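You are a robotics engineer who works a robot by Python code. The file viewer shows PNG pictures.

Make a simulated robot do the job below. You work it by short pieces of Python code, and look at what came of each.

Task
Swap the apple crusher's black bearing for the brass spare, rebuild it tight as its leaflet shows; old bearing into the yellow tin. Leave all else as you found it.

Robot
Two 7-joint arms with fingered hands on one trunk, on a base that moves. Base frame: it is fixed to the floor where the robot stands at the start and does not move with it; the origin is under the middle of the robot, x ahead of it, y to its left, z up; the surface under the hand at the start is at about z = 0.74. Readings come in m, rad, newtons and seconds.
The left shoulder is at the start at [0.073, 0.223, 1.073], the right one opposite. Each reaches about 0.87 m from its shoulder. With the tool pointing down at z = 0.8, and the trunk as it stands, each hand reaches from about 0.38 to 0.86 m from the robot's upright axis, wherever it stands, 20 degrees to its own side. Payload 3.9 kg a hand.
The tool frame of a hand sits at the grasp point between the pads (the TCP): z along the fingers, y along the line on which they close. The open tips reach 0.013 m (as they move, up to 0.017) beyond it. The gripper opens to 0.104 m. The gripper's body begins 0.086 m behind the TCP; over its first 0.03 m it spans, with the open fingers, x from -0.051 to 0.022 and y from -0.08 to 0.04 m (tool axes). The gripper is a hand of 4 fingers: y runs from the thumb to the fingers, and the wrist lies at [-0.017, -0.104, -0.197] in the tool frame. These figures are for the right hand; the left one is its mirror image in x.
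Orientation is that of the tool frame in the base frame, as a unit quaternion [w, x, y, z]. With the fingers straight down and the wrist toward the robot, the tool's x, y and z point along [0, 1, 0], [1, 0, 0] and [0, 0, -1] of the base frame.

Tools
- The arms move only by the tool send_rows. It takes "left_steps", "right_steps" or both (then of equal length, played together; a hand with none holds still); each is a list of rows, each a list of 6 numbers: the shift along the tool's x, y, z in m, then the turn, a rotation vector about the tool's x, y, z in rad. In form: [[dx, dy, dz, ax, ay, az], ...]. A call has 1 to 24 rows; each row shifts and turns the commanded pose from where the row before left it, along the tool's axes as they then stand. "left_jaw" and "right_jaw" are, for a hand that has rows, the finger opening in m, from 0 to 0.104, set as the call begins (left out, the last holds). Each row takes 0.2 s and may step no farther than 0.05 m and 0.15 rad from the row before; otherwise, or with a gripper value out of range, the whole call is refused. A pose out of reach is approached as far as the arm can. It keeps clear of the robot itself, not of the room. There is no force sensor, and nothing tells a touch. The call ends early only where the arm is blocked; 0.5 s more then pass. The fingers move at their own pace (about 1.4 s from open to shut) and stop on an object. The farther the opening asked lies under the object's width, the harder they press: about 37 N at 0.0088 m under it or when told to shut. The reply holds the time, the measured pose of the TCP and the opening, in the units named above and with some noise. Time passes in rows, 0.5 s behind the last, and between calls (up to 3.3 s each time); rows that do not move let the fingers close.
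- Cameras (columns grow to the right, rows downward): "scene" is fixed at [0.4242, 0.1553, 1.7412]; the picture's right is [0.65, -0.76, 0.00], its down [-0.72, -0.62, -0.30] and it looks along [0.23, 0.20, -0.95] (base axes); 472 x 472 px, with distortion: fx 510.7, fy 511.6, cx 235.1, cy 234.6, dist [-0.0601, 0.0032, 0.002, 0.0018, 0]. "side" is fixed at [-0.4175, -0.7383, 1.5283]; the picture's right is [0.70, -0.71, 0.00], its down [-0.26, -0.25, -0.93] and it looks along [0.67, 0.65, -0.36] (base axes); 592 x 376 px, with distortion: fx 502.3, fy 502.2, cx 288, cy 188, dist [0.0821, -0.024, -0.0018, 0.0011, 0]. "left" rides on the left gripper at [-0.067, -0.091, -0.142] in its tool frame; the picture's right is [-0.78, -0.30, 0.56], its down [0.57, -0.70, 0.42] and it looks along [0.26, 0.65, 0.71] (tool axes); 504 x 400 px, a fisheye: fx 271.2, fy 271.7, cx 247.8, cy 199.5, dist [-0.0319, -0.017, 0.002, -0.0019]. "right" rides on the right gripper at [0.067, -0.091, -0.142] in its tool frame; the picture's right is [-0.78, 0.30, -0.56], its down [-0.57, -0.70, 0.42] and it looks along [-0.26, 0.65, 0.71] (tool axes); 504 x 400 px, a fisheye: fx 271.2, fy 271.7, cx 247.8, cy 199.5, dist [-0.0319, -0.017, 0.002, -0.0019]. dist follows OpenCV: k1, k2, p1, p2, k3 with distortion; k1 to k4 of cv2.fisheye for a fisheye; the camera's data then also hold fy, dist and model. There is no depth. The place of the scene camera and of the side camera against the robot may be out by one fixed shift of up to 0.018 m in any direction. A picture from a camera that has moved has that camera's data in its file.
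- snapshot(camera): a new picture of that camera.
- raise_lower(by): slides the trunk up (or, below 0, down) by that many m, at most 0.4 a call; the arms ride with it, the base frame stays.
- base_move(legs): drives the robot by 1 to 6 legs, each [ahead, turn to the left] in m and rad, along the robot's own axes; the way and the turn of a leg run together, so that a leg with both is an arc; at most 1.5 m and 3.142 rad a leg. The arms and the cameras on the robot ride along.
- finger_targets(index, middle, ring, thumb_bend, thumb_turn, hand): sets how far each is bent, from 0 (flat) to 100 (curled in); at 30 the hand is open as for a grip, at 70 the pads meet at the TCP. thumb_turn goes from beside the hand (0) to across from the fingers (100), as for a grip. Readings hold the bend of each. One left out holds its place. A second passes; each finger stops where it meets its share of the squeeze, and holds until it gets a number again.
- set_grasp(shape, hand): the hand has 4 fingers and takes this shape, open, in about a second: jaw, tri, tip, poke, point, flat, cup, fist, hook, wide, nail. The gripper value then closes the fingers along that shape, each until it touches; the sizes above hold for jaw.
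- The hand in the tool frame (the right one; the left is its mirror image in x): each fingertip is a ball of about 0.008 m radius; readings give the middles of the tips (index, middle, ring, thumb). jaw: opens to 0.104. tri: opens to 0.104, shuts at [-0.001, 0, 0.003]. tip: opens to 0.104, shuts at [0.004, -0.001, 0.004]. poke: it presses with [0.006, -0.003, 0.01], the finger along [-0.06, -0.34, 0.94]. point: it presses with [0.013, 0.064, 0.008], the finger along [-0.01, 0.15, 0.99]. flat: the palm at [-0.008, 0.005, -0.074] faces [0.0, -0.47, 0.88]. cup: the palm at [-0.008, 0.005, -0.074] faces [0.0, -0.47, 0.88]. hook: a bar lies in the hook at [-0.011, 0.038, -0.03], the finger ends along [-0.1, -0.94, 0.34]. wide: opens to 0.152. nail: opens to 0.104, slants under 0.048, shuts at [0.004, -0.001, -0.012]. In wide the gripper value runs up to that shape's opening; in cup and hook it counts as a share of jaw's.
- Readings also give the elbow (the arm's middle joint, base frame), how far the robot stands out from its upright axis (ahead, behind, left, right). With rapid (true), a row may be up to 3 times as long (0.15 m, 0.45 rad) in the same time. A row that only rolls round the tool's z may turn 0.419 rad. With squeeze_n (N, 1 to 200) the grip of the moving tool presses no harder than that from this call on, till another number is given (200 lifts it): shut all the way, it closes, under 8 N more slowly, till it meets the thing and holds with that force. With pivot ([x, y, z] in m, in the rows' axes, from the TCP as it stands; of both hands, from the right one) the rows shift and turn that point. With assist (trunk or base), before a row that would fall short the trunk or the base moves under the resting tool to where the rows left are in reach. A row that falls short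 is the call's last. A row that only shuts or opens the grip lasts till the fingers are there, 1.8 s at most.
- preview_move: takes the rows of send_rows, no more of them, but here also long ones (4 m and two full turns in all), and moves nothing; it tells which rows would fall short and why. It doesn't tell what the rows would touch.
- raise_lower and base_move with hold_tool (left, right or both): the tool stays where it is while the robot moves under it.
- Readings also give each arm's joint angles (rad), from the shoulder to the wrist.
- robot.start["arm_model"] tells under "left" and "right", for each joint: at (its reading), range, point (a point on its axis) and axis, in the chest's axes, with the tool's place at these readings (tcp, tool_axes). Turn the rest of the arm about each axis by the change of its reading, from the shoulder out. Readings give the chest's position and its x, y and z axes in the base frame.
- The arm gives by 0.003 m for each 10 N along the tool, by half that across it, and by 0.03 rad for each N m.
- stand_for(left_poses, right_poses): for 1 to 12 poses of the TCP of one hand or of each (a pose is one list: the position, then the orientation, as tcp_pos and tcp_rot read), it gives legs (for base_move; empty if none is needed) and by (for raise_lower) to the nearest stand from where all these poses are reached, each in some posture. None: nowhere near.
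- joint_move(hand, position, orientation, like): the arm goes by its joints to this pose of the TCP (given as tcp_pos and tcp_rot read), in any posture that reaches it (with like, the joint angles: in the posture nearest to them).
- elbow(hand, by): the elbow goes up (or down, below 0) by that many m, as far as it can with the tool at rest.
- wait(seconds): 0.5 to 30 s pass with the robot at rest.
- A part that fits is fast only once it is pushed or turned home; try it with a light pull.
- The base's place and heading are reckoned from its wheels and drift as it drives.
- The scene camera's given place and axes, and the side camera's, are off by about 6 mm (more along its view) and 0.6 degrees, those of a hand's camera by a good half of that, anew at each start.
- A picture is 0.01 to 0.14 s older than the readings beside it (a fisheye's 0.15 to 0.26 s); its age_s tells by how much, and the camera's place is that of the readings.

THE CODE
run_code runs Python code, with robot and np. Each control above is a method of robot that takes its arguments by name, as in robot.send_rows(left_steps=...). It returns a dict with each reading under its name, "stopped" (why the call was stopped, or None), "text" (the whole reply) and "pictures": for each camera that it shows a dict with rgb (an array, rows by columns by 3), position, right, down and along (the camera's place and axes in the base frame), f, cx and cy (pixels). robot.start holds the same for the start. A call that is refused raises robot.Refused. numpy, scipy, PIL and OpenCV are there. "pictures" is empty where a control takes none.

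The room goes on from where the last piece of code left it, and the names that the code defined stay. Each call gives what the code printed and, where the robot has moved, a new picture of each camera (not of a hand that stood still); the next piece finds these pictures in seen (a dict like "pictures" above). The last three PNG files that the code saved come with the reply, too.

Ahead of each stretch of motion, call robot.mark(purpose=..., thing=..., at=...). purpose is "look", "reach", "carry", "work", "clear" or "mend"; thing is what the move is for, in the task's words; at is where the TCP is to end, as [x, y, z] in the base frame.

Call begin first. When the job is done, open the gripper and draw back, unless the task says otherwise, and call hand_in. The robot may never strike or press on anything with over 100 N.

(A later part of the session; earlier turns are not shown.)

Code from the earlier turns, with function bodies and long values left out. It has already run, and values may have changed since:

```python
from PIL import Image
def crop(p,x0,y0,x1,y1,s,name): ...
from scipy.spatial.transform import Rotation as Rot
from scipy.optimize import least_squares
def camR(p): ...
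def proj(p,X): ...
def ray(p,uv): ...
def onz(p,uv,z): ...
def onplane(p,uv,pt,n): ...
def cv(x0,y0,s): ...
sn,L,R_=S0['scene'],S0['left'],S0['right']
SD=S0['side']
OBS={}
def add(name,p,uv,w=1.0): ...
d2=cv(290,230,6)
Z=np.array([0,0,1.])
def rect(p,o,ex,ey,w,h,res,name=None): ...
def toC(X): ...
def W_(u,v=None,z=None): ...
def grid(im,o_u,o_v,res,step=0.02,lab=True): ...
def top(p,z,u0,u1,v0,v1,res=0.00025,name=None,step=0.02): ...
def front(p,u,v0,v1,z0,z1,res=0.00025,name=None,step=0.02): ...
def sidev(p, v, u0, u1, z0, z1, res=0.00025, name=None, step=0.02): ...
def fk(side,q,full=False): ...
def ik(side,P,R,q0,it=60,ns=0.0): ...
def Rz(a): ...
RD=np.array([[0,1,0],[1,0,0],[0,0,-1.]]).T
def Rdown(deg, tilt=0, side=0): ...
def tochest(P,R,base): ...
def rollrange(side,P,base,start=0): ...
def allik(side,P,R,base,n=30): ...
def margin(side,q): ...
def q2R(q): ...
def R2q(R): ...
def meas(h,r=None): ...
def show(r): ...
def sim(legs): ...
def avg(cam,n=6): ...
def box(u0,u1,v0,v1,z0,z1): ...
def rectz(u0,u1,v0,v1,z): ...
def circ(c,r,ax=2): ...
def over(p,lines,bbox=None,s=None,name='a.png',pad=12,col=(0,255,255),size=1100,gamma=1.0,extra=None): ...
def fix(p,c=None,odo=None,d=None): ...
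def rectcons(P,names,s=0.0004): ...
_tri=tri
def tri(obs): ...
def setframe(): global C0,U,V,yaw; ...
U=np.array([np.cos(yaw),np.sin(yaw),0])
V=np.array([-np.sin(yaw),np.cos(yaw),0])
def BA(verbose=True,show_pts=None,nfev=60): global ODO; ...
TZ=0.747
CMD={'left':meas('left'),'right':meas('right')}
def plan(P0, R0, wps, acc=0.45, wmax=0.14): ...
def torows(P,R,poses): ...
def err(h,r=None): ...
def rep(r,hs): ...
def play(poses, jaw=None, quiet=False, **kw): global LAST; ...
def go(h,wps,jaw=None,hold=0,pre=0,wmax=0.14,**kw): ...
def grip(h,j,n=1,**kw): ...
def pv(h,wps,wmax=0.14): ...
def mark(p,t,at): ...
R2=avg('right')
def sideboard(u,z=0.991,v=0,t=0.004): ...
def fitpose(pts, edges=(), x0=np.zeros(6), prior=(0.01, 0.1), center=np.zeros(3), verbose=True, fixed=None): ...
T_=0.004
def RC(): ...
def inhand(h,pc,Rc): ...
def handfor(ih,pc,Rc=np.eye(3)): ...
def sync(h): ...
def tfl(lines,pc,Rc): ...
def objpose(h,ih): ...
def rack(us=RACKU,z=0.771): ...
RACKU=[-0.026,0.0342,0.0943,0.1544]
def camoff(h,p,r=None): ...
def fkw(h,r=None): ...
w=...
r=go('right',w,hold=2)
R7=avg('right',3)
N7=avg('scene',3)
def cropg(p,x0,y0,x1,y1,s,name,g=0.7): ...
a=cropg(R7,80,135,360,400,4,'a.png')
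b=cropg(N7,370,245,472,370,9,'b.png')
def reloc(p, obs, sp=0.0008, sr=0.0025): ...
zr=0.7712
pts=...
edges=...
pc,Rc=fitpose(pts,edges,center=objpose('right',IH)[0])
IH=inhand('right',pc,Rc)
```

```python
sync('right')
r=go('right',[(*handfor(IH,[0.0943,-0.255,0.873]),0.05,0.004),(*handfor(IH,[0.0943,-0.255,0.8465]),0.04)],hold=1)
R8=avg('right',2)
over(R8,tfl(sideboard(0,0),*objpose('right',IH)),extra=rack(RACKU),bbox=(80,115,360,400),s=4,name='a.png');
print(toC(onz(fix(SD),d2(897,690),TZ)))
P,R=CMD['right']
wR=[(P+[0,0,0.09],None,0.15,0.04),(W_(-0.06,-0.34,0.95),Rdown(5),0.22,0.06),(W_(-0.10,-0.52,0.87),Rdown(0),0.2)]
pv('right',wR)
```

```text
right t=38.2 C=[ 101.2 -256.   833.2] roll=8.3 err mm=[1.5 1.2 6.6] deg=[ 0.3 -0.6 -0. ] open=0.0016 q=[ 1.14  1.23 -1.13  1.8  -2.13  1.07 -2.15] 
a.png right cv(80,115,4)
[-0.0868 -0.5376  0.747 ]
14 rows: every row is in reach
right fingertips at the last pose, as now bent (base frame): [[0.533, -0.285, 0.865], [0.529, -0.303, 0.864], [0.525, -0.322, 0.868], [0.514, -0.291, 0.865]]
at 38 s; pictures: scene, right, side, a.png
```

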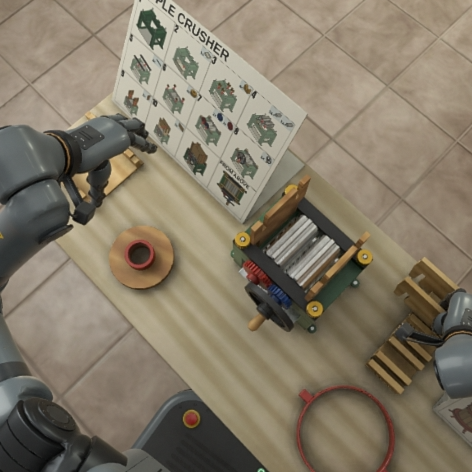

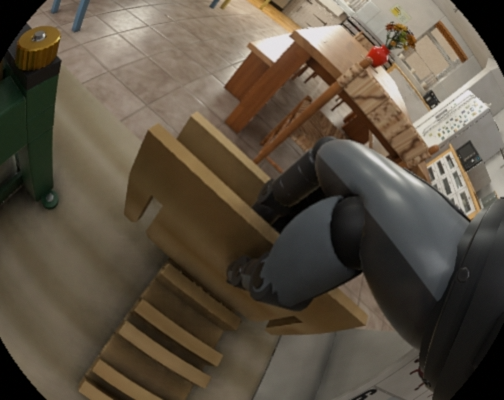

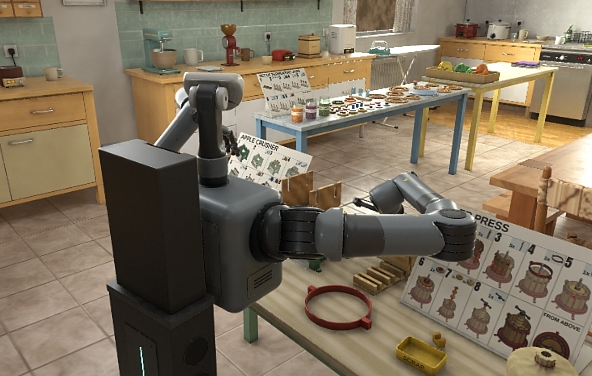

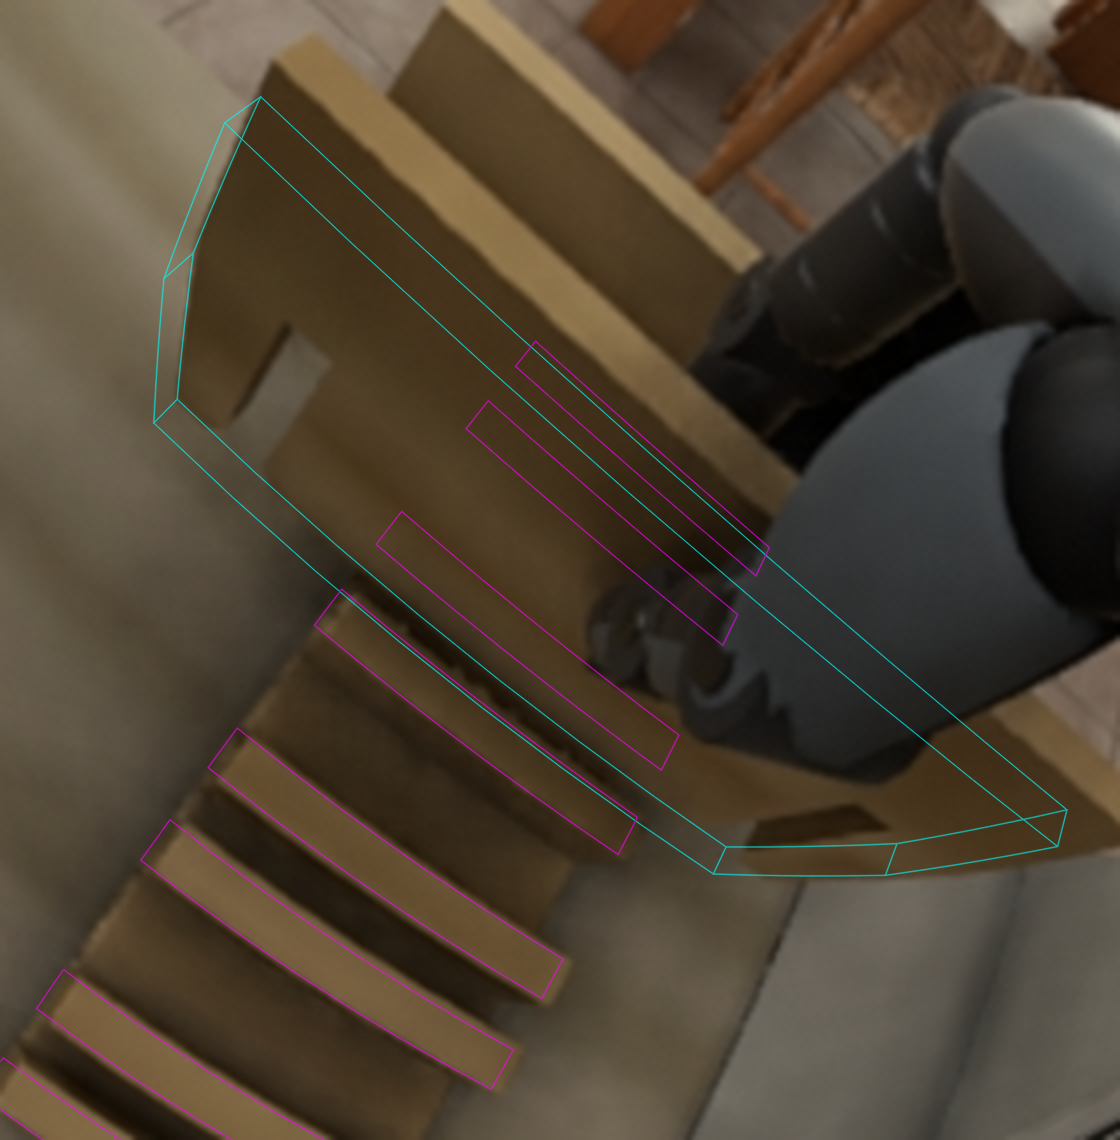

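```python
R8=avg('right',5); N8=avg('scene',4)
a=cropg(R8,80,115,380,400,4,'a.png',0.6); b=cropg(N8,370,245,472,370,9,'b.png'); c=cropg(R8,110,190,320,350,6,'c.png',0.55)
```

```text
at 38 s; pictures: a.png, b.png, c.png
```

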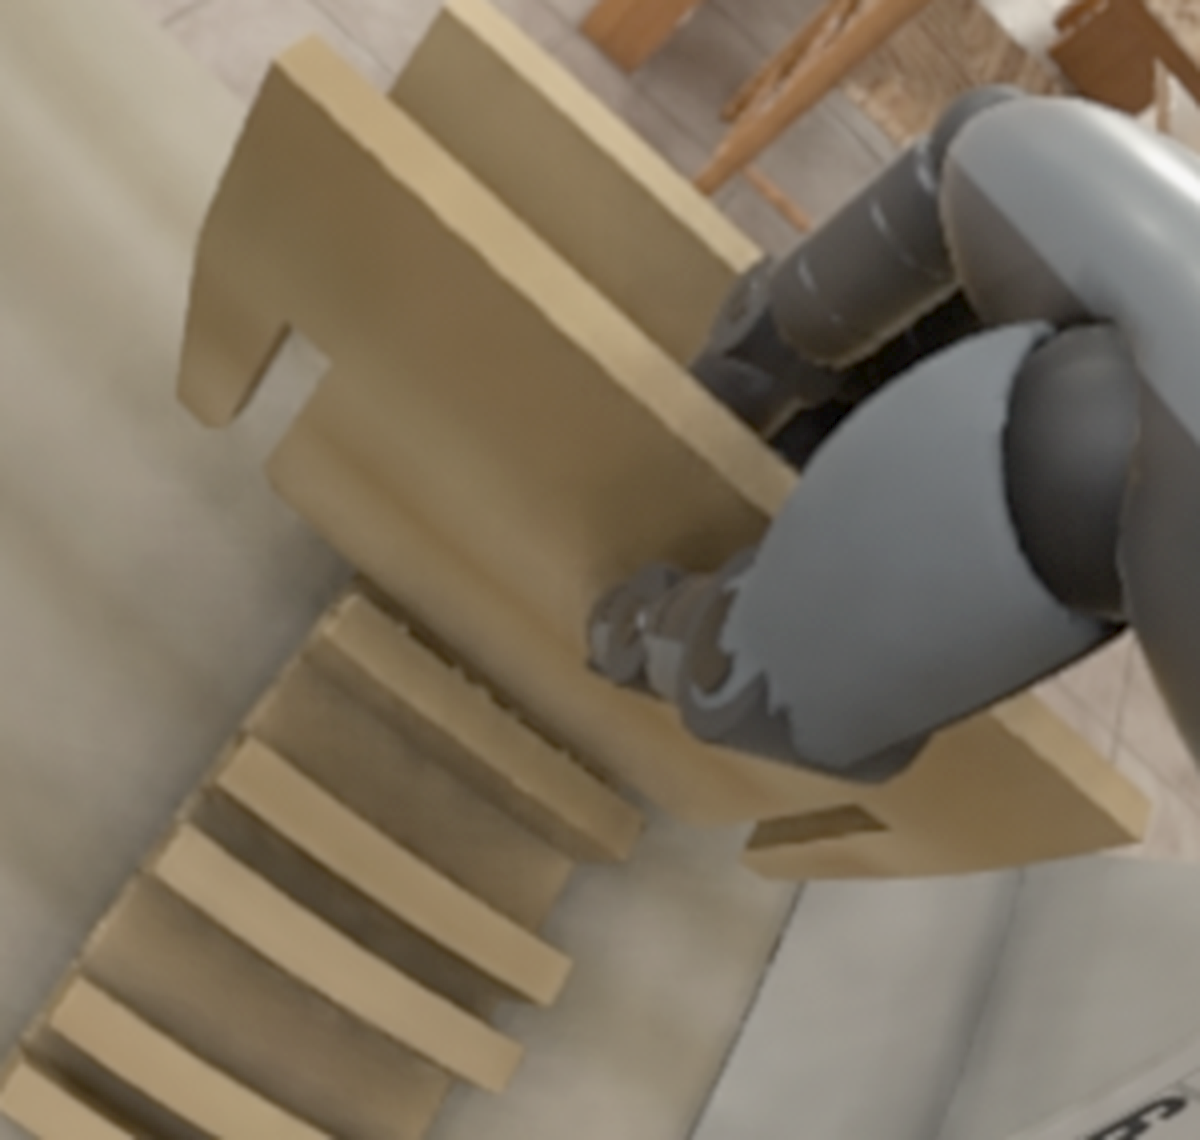

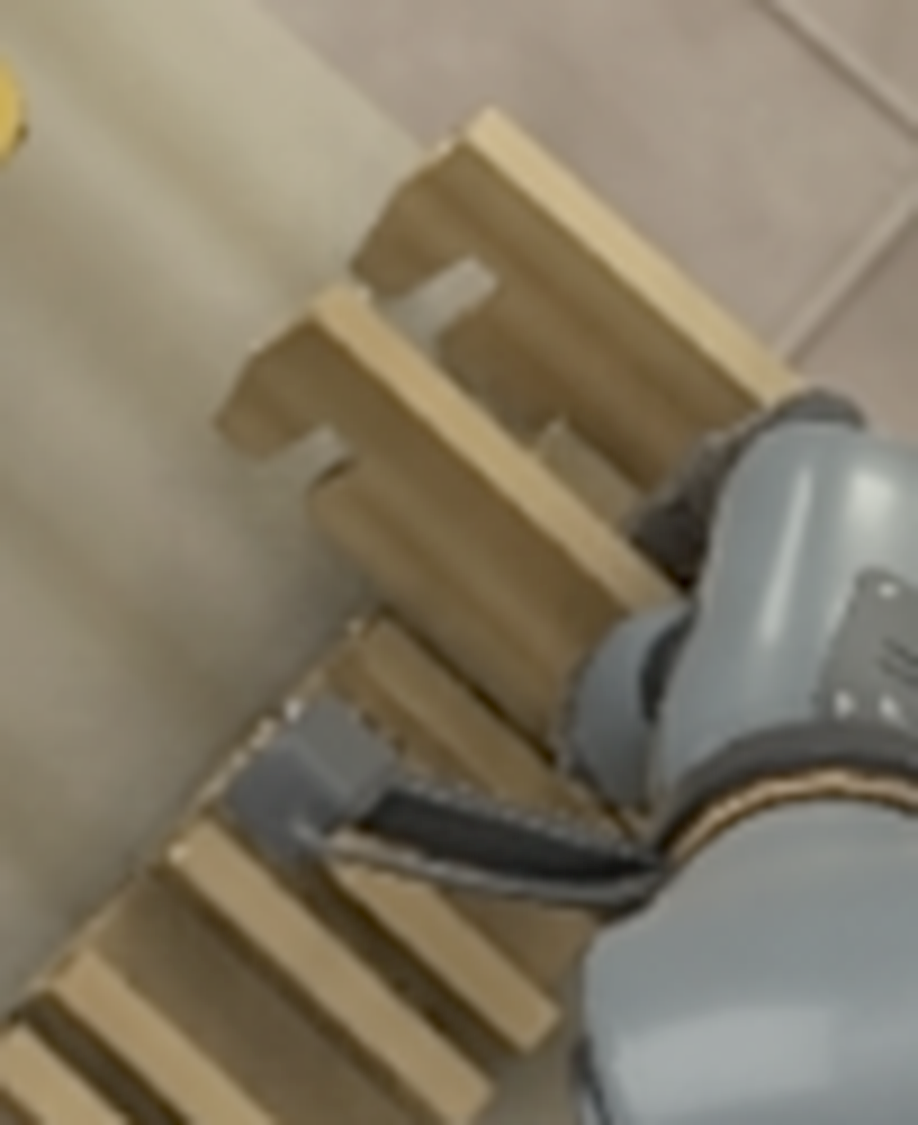

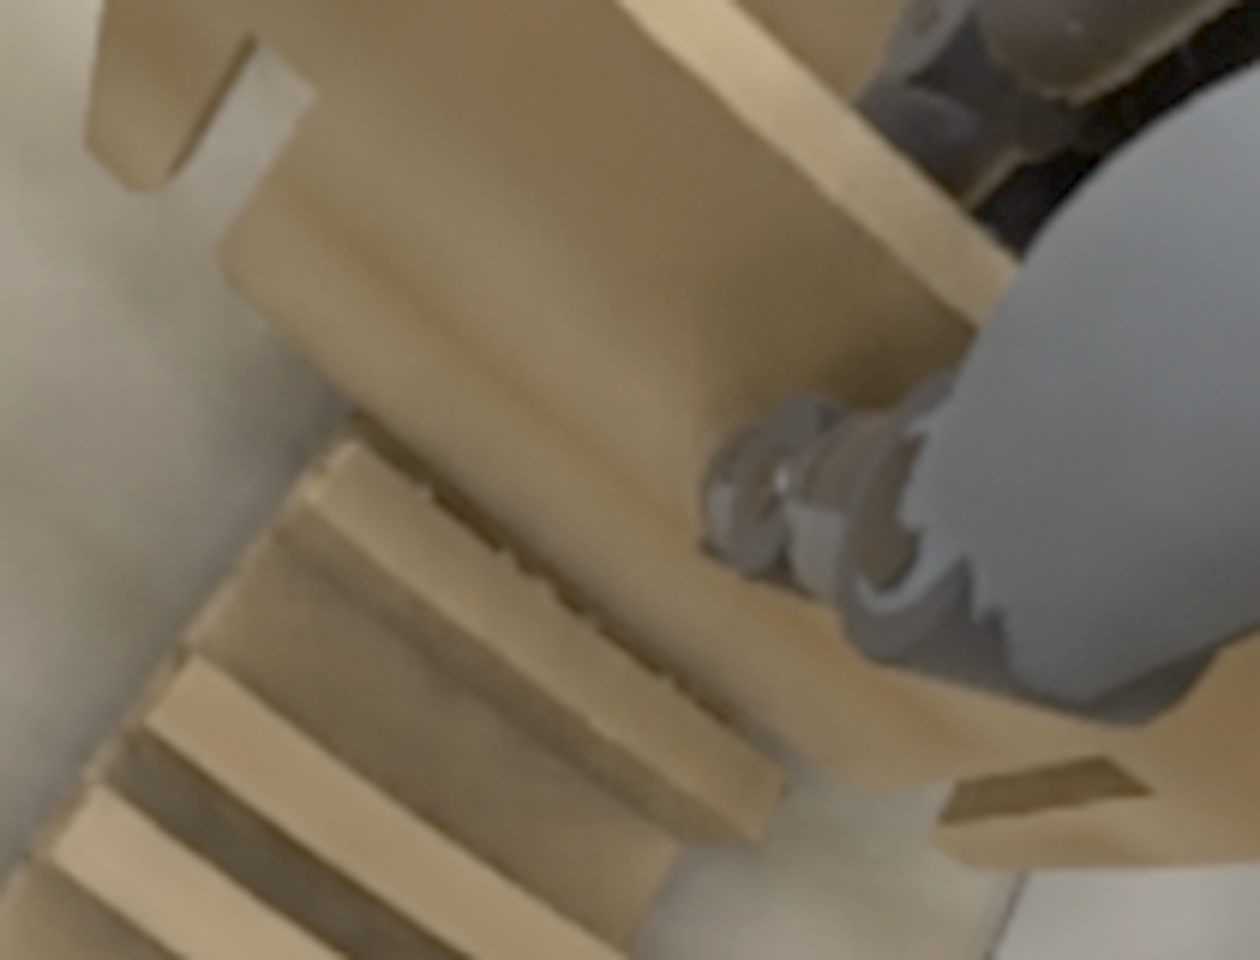

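```python
reloc(R8,[(a(216,775),[0.0402,-0.224,zr]),(a(549,1007),[0.0402,-0.304,zr]),(a(573,963),[0.0502,-0.304,zr]),(a(154,865),[0.0182,-0.224,zr]),(a(501,1095),[0.0182,-0.304,zr]),(a(48,1021),[-0.020,-0.224,zr]),(c(758,841),[0.0783,-0.304,zr]),(c(788,783),[0.0883,-0.304,zr]),(c(346,441),[0.0883,-0.224,zr])])
for uv in [c(350,402),c(560,578),c(790,748),a(176,393),a(768,879)]: print('bottom edge',toC(onz(fix(R8),uv,zr))*1000)
for uv in [c(400,473),c(620,645),c(740,742)]: print('rail edge',toC(onz(fix(R8),uv,zr))*1000)
print('scene bottom',toC(onz(fix(N8),b(213,422),zr))*1000,toC(onz(fix(N8),b(380,600),zr))*1000,'rail',toC(onz(fix(N8),b(386,620),zr))*1000)
pts=[(R8,a(274,63),[-T_,0.091,0]),(R8,a(313,32),[T_,0.091,0]),(R8,a(1142,841),[-T_,-0.091,0]),(R8,a(1153,801),[T_,-0.091,0]),(N8,b(311,310),[-T_,0.091,0]),(N8,b(339,282),[T_,0.091,0])]
edges=[(R8,a(765,512),[-T_,0.091,0],[-T_,-0.091,0]),(N8,b(628,608),[-T_,0.091,0],[-T_,-0.091,0])]
pc,Rc=fitpose(pts,edges,center=[0.095,-0.255,0.866],prior=(0.01,[0.1,0.02,0.1]))
print(_tri([(fix(R8),a(176,393)),(fix(N8),b(213,422))])[0]-0, toC(_tri([(fix(R8),a(176,393)),(fix(N8),b(213,422))])[0]))
```

```text
reloc [-0.0013 -0.0012 -0.0005 -0.0019  0.0009 -0.0018] [ 0.   0.6  0.2 -0.3 -0.5  0.8 -0.5  0.3  0.2 -0.7 -0.6 -0.6  0.5 -0.6  0.3 -0.2  0.2  0.3]
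bottom edge [  93.2719 -220.9557  771.2   ]
bottom edge [  92.7021 -258.6807  771.2   ]
bottom edge [  92.8574 -301.5953  771.2   ]
bottom edge [  95.7641 -170.1657  771.2   ]
bottom edge [  93.3805 -339.2401  771.2   ]
rail edge [  89.8822 -232.1299  771.2   ]
rail edge [  90.0893 -271.1138  771.2   ]
rail edge [  88.9281 -294.0881  771.2   ]
scene bottom [  95.643  -171.1966  771.2   ] [  91.5503 -221.5447  771.2   ] rail [  89.1573 -225.1953  771.2   ]
pos [  95.2 -254.5  870. ] rot deg [-0.13 -1.59 -0.65] sd [0.3 0.3 0.3] [0.3 1.  0.3] res [-0.2 -0.7 -0.3  0.7  0.3 -0.1 -0.3  0.3  0.6  0.2  0.5  0.2 -0.1 -0.7]
[0.7478 0.0406 0.7747] [ 0.0942 -0.1708  0.7747]
at 38 s; pictures: none, as the robot has not moved
```

```python
mark('mend','back side board of the hopper',W_(0.098,-0.256,0.814))
P,R=CMD['right']
r=go('right',[(P+[0,0,0.0085]-0.0008*U,None,0.03)],hold=2)
R9=avg('right',5)
c=cropg(R9,110,190,320,350,6,'c.png',0.55)
im=top(R9,zr,0.03,0.13,-0.35,-0.16,res=0.00015,step=0.01); Image.fromarray((255*(im/255.)**0.6).astype(np.uint8)).save('a.png')
```

```text
right t=39.0 C=[  97.5 -256.3  835.1] roll=8.0 err mm=[-1.4  0.9 -0. ] deg=[ 0.1 -0.1 -0.4] open=0.0015 q=[ 1.15  1.24 -1.13  1.81 -2.13  1.08 -2.15]
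at 39 s; pictures: scene, side, c.png, a.png
```

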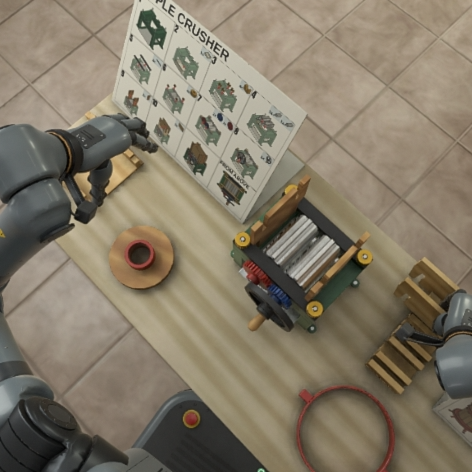

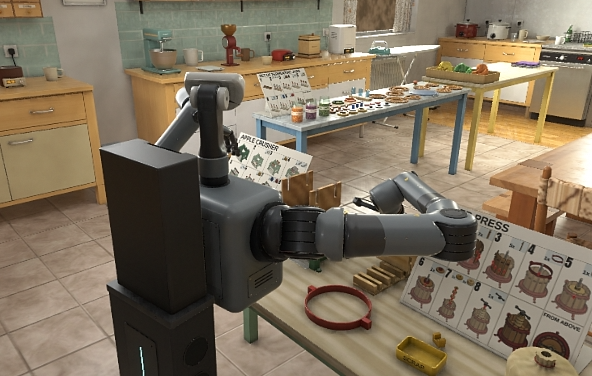

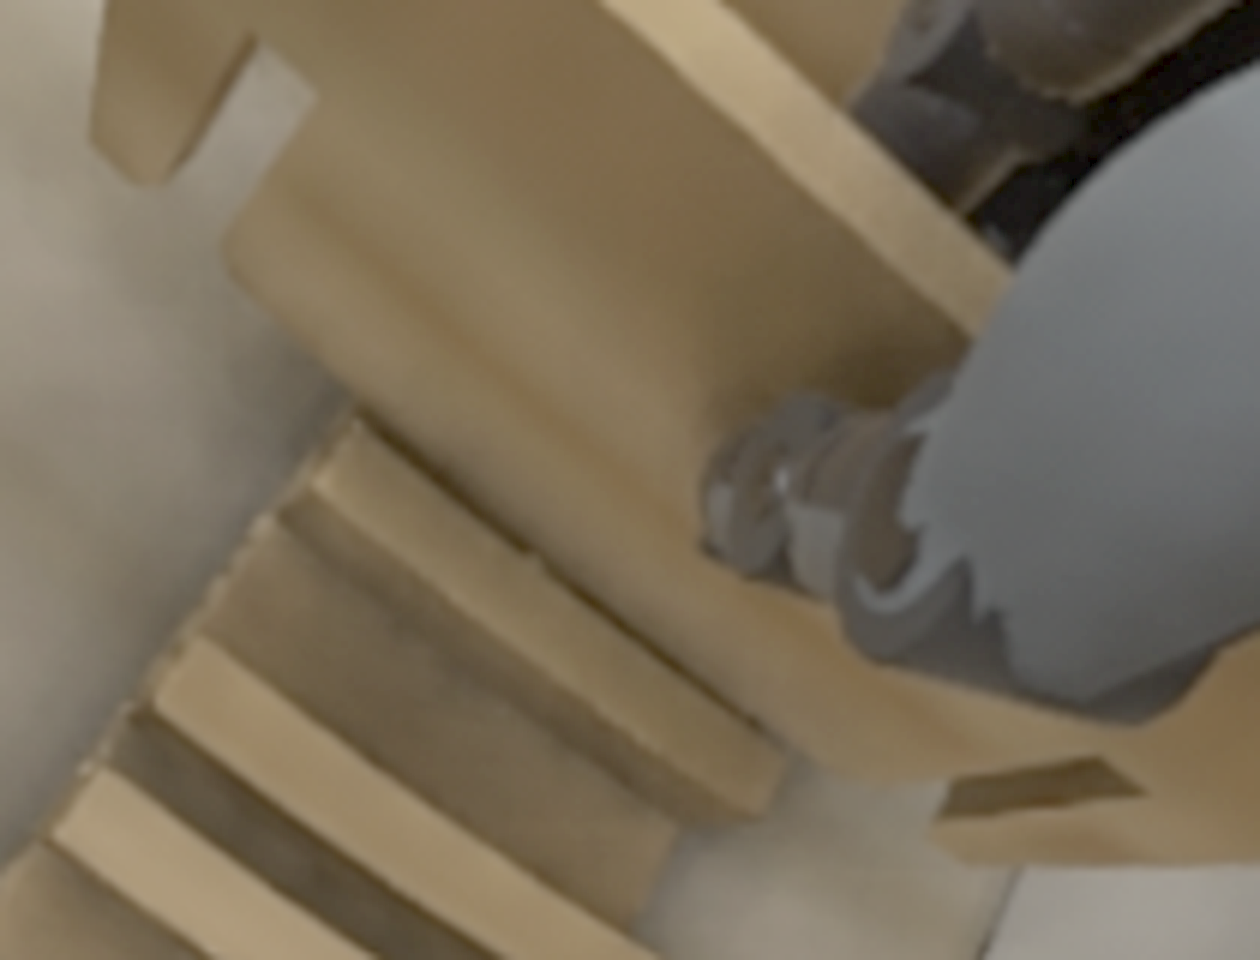

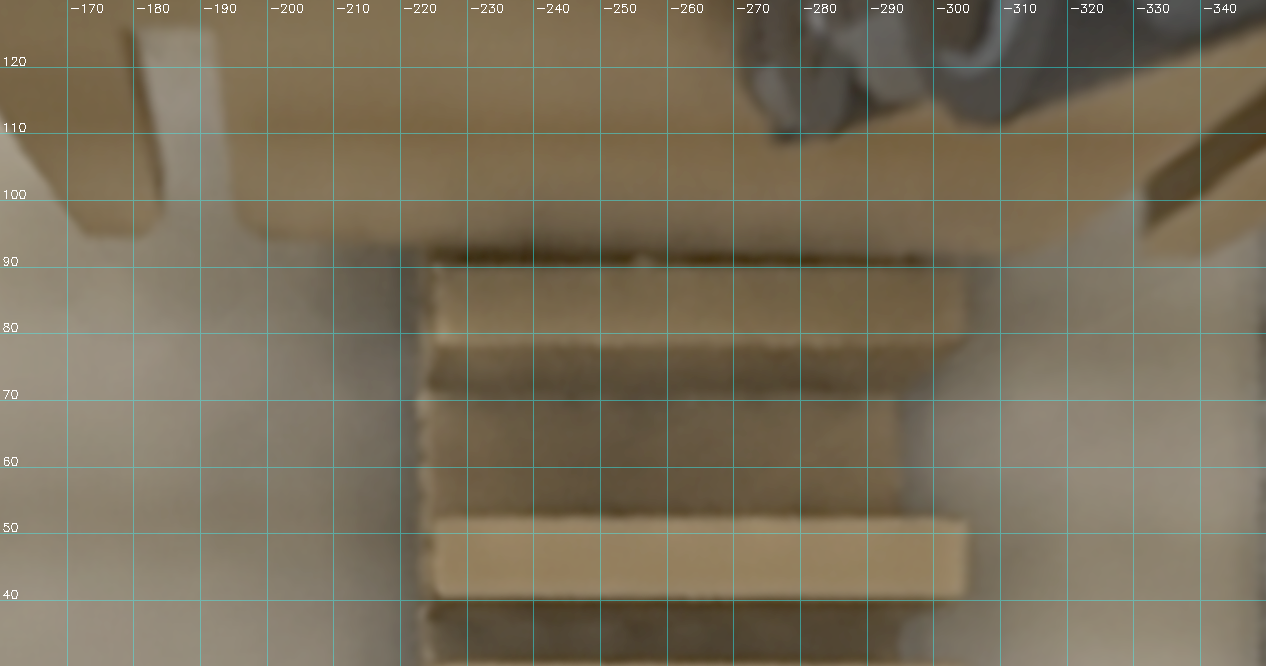

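```python
RACKU=[-0.0249,0.0352,0.0953,0.1554]
def rack(us=RACKU,z=0.7712):
    o=[]
    for u in us: o+=rectz(u-0.017,u-0.005,-0.304,-0.224,z)+rectz(u+0.005,u+0.017,-0.304,-0.224,z)
    return o
def rel(h,du=0,dv=0,dz=0,rot=(0,0,0),piv=None,base=None):
    # shift in mm along crusher axes, turn in degrees about crusher axes through piv (crusher frame, m)
    P,R=base or CMD[h]; Q=Rot.from_rotvec(RC()@np.radians(rot)).as_matrix()
    if piv is not None: c=W_(piv); P=c+Q@(P-c)
    return P+(du*U+dv*V+dz*Z)/1000, Q@R
p1=rel('right',du=-0.5,rot=(0,0,1.1),piv=[0.095,-0.26,0.77])
r=go('right',[(*p1,0.02,0.0005),(p1[0]-[0,0,0.006],None,0.02)])
e=err('right')[0]
if e[2]<1.8:
    r=go('right',[(*rel('right',dz=-15.5),0.04)],hold=1)
R9=avg('right',3); c=cropg(R9,100,110,380,380,4,'c.png',0.6)
```

```text
right t=39.9 C=[  99.4 -256.3  829.1] roll=9.5 err mm=[ 1.1  0.8 -0. ] deg=[ 0.2 -0.  -0. ] open=0.0015 q=[ 1.14  1.23 -1.13  1.81 -2.12  1.06 -2.17] 
right t=40.8 C=[  98.6 -257.5  812.7] roll=9.5 err mm=[ 0.2 -0.4 -0.9] deg=[ 0.2 -0.  -0. ] open=0.0015 q=[ 1.12  1.22 -1.14  1.8  -2.15  1.04 -2.15]
at 41 s; pictures: scene, right, side, c.png
```

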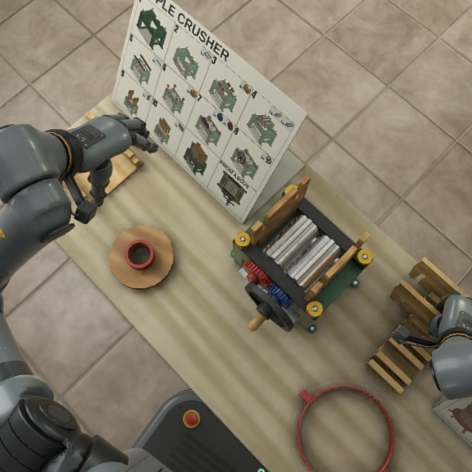

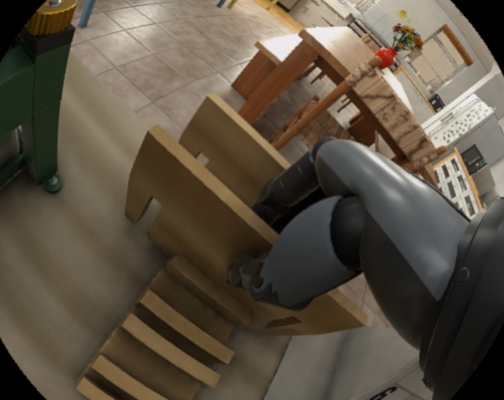

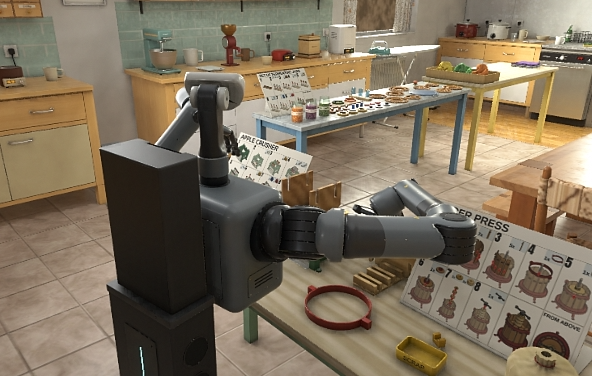

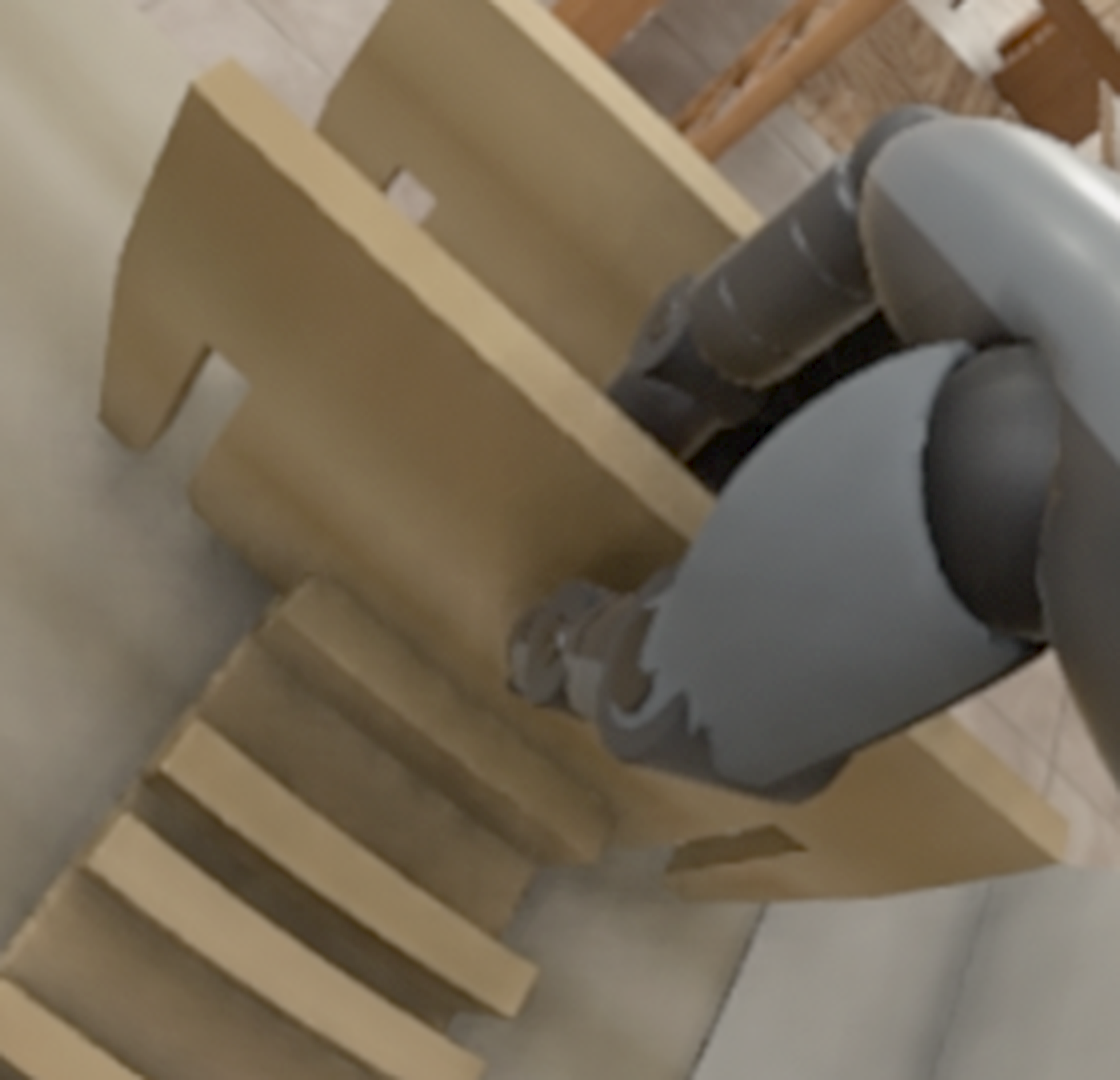

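```python
mark('clear','back side board of the hopper',W_(-0.10,-0.52,0.87))
r=grip('right',0.03)
mark('reach','left end board of the hopper',W_(0,0.065,0.973))
r=robot.set_grasp(shape='tri',hand='left'); LAST=r; print(r['left_fingertips'],r['left_bend'],r['left_opening'])
sync('left')
P,R=CMD['right']
wR=[(P+[0,0,0.10],None,0.15,0.04),(W_(-0.06,-0.34,0.95),Rdown(5),0.22,0.06),(W_(-0.10,-0.52,0.87),Rdown(0),0.2)]
wL=[(W_(-0.03,0.12,1.06),Rdown(-70),0.2,0.05),(W_(-0.002,0.065,1.035),Rdown(-90),0.15,0.015),(W_(-0.002,0.065,1.012),None,0.08)]
pv('left',wL)
pl=plan(*CMD['left'],wL); pr=plan(*CMD['right'],wR)
r=play({'left':pl+pl[-1:]*2,'right':pr},{'left':0.036}); print(r['left_fingertips'],r['left_bend'])
```

```text
right t=42.3 C=[  98.3 -257.3  812.7] roll=9.5 err mm=[-0.1 -0.2 -0.9] deg=[ 0.2 -0.  -0. ] open=0.0302 q=[ 1.12  1.22 -1.14  1.8  -2.16  1.04 -2.15] 
[[-0.0128, 0.0593, 0.0031], [0.0109, 0.0598, 0.0039], [0.0305, -0.0069, -0.0488], [-0.0002, -0.0597, 0.0012]] [30.0, 30.0, 92.0, 30.0, 98.0] 0.1041
15 rows: every row is in reach
left fingertips at the last pose, as now bent (base frame): [[0.653, 0.226, 1.01], [0.676, 0.223, 1.009], [0.7, 0.288, 1.062], [0.675, 0.343, 1.012]]
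left t=46.9 C=[  -3.7   66.5 1011.9] roll=-90.0 err mm=[-1.7  1.5 -0.1] deg=[-0.2 -0.1 -0. ] open=0.0359 q=[ 1.03  0.96 -0.38  1.67  1.93 -1.76 -0.76] 
right t=46.9 C=[ -99.5 -519.6  868.6] roll=0.1 err mm=[ 0.5  0.4 -1.4] deg=[0.2 0.  0.1] open=0.0316 q=[ 1.03  2.54 -1.5   2.39 -1.5   0.44 -2.79] 
[[-0.0092, 0.0262, 0.0034], [0.0106, 0.0256, 0.004], [0.0303, -0.0069, -0.0538], [0.0004, -0.0266, 0.003]] [56.0, 57.0, 95.0, 56.0, 100.0]
at 47 s; pictures: scene, right, left, side
```

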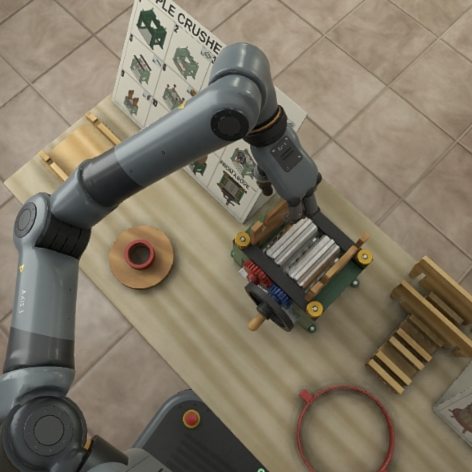

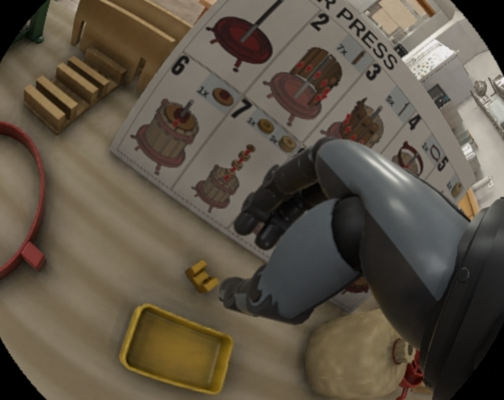

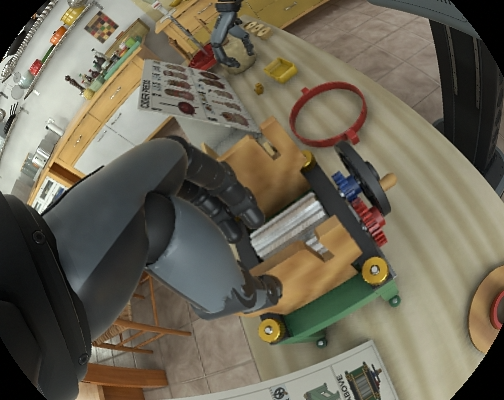

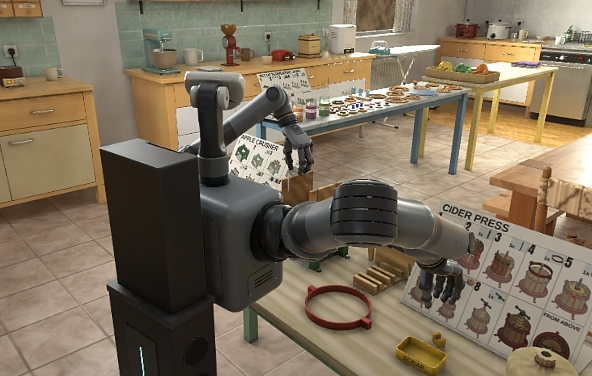

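```python
L10=avg('left',5); R10=avg('right',6); N10=avg('scene',6)
a=cropg(L10,230,110,420,360,5,'a.png',0.7); b=cropg(N10,220,170,385,345,7,'b.png',0.7); c=cropg(R10,110,240,260,400,7,'c.png',0.7)
```

```text
at 47 s; pictures: a.png, b.png, c.png
```

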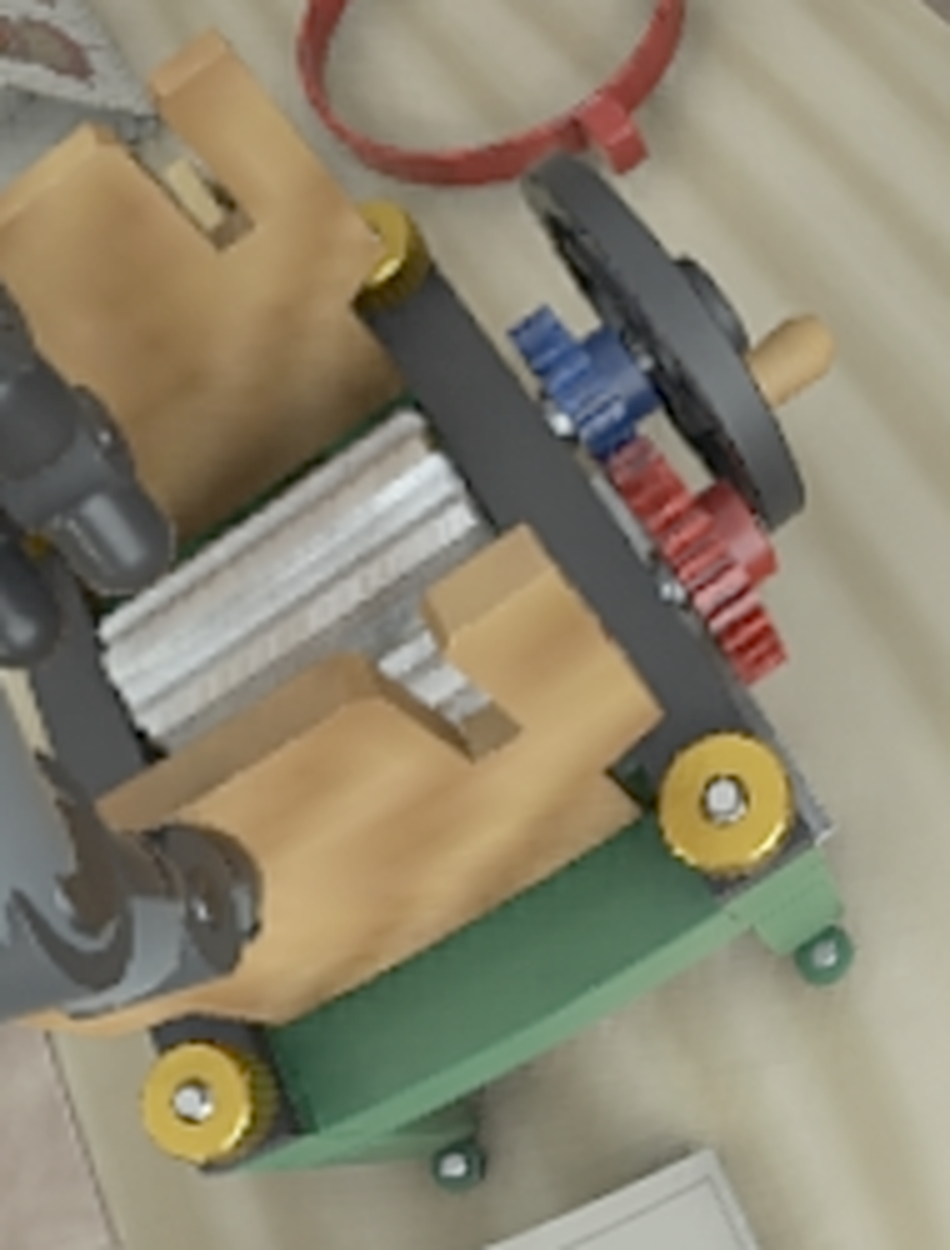

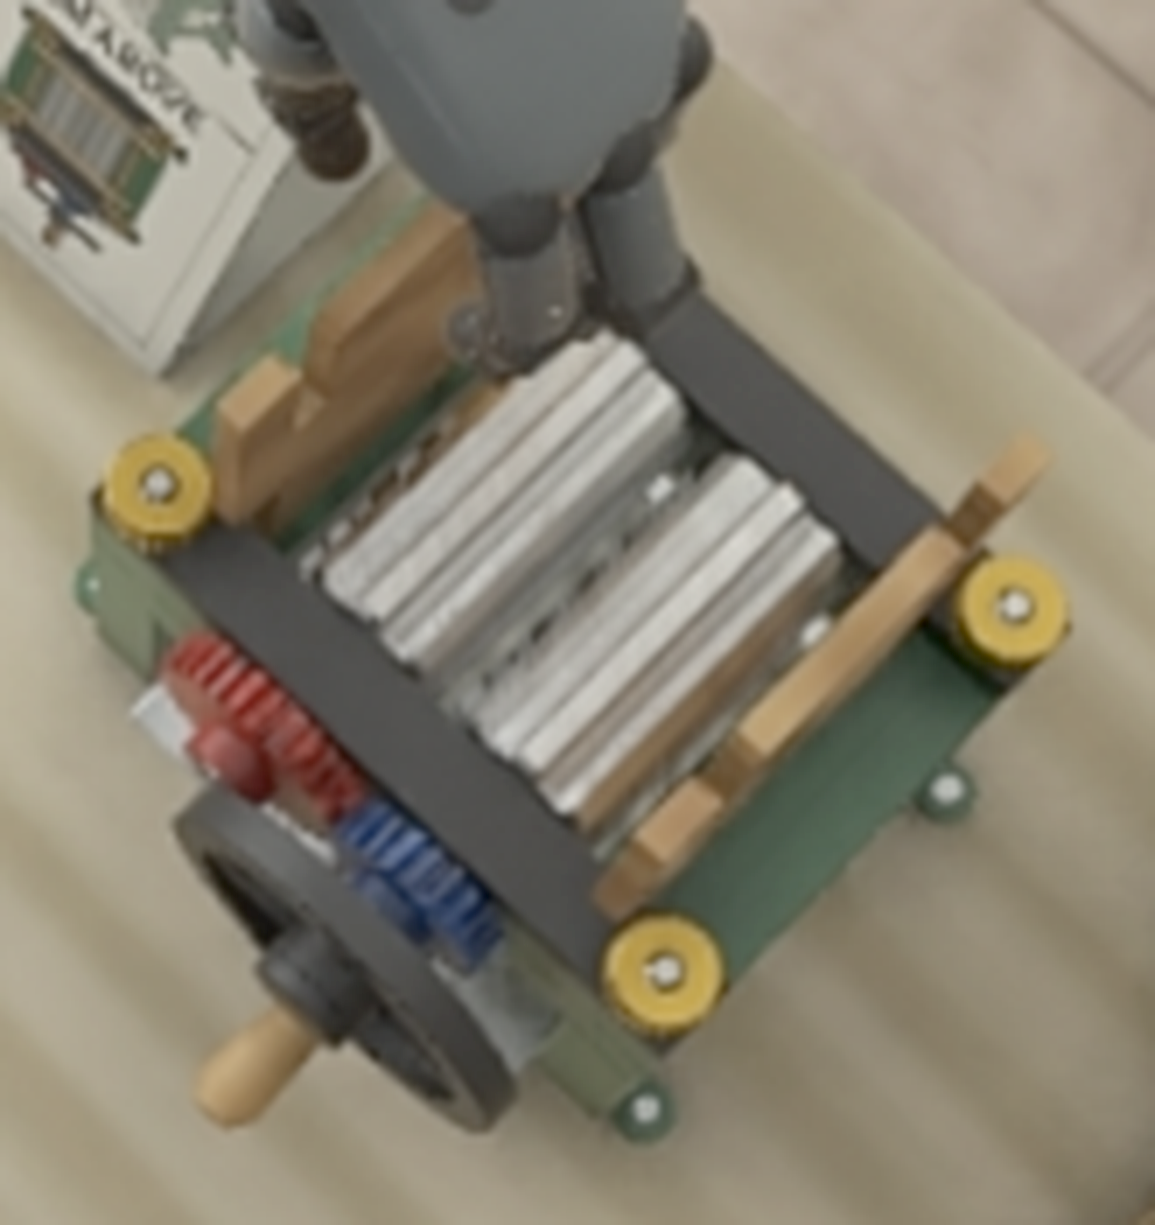

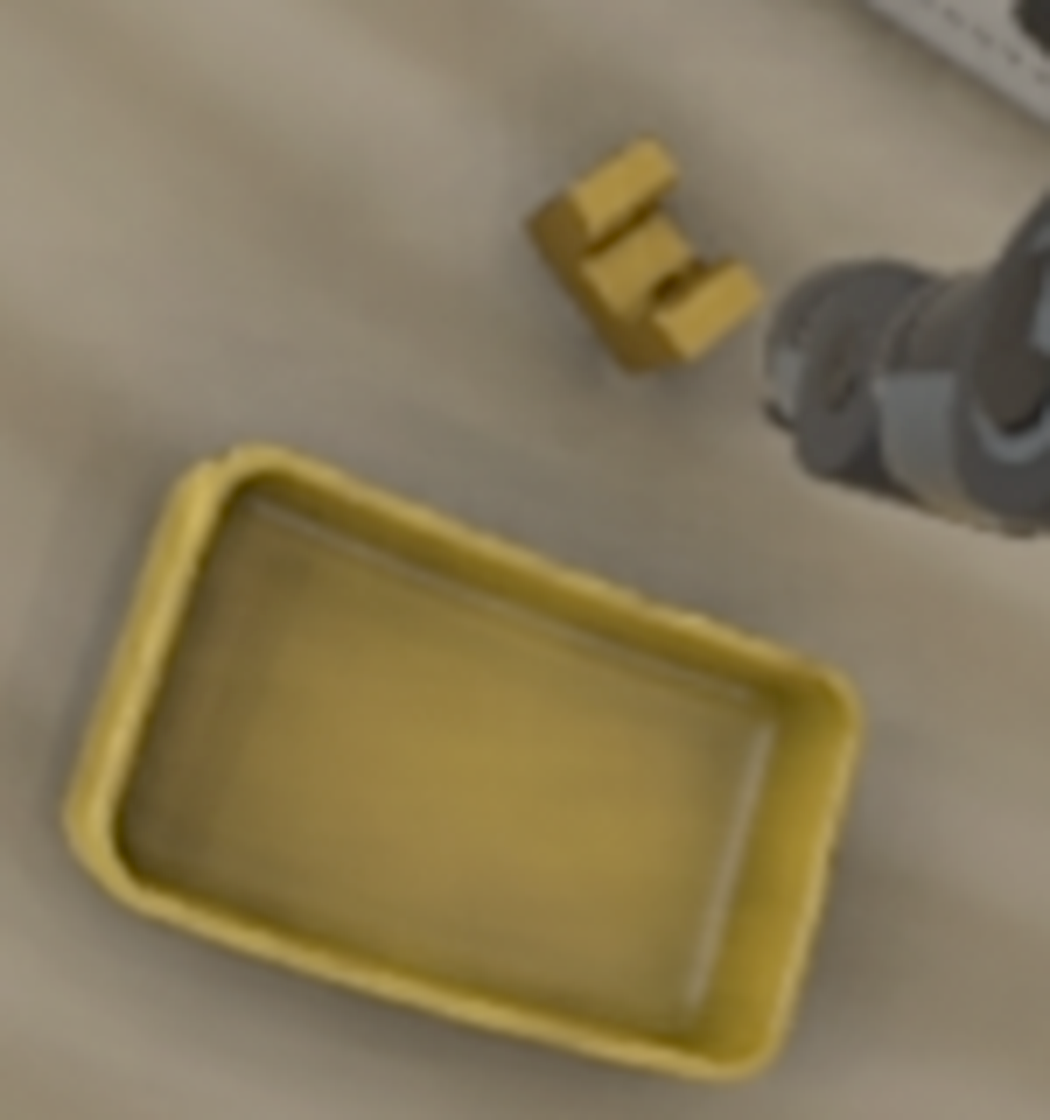

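```python
add('studFL',L10,a(723,799)); add('studBL',L10,a(190,1102)); add('footFL',L10,a(825,954)); add('footBL',L10,a(454,1165)); add('leaf_BR',L10,a(712,1150))
add('studFL',N10,b(158,483)); add('studFR',N10,b(665,970)); add('studBR',N10,b(1015,605)); add('footFR',N10,b(646,1108)); add('footBR',N10,b(946,789))
add('hoop_tab1',L10,a(648,155),0.6)
OBS['footFL']=[o for o in OBS['footFL'] if o[0]['cam']!='scene']
for k in ['backboard_L_front','frontboard_L_back','leaf_TR']: OBS[k]=[o for o in OBS[k] if o[0] is not R2]
OBS['backboard_L_front']=[o for o in OBS['backboard_L_front'] if o[0] is not L]
for k in ['rack_farL','rack_farR']: OBS[k]=[(p,uv,w*0.5) for p,uv,w in OBS[k]]
PT=BA(); setframe()
for k in PT:
    if 'stud' in k or 'foot' in k or k in('table_corner','leaf_BR','press_BL','rack_nearL','rack_r6L'): print(k,(toC(PT[k])*1000).round(1))
print('endL top front-out',toC(_tri([(fix(L10),a(551,568)),(fix(N10),b(219,404))])[0]),'front-in',toC(_tri([(fix(L10),a(524,523)),(fix(N10),b(246,427))])[0]))
print('endR top front-in',toC(_tri([(fix(L10),a(222,48)),(fix(N10),b(634,843))])[0]))
sidev(L10,0.0695,-0.08,0.08,0.84,1.0,res=0.00016,step=0.01,name='a.png')
sidev(L10,-0.0605,-0.08,0.08,0.82,1.0,res=0.00018,step=0.01,name='b.png');
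```

```text
cost 47.10620830061763 332 174 10
scene [-0.0011  0.0102 -0.0124  0.0047  0.0061 -0.0045]
side [ 0.0007 -0.0007 -0.0052  0.0005 -0.0032 -0.0006]
left [-0.0026  0.0004 -0.0005  0.      0.0015 -0.0008]
right [ 0.0002  0.0005  0.0029 -0.0072  0.0009 -0.0017]
odo [ 0.0017  0.0007 -0.003 ]
right [ 0.     -0.0004 -0.0002 -0.0002  0.0002 -0.0001]
right [ 0.0004  0.0006  0.0005  0.0009 -0.0004  0.0003]
left [-0.     -0.     -0.0001 -0.0005  0.0009  0.0007]
right [ 0.0003  0.0001 -0.0001 -0.0002  0.0003  0.    ]
right [-0.0009  0.0001 -0.0003 -0.0005  0.0009 -0.    ]
right [ 0.0002 -0.0005  0.0002 -0.0011 -0.001  -0.0004]
studFR [-63.  -85.7 897.1] [('sc', 0.2, 0.2), ('le', -0.0, -0.2), ('ri', -0.4, 0.0), ('si', -0.3, 0.1), ('ri', -0.1, -0.1), ('ri', 1.0, 0.6), ('ri', 0.1, -0.3), ('sc', 0.0, 0.0)]
hoop_tab1 [-171.6 -172.5  757. ] [('ri', -0.2, -0.2), ('le', -0.2, 0.7), ('sc', 0.5, 0.1), ('le', -1.0, -2.8)]
C0 [0.6689 0.2183 0.    ] yaw -4.7969883397963375
studFL [-63.9  85.6 897.1]
studFR [-63.8 -85.7 897.1]
footFR [ -64.3 -106.8  750.4]
footBR [  63.3 -106.7  750.4]
footFL [-64.2 106.6 750.5]
rack_nearL [ -42.  -224.   771.2]
table_corner [-307.8  572.1  746.4]
leaf_BR [ -9.1 139.9 747.9]
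press_BL [ -13.2 -369.3  746.3]
studBL [ 63.8  85.7 897.1]
footBL [ 63.6 106.5 750.6]
studBR [ 64.  -85.6 897.3]
rack_r6L [ 100.5 -223.5  771.3]
endL top front-out [-0.0624  0.0696  0.9911] front-in [-0.0625  0.0616  0.9915]
endR top front-in [-0.0672 -0.0634  0.9918]
at 47 s; pictures: a.png, b.png
```

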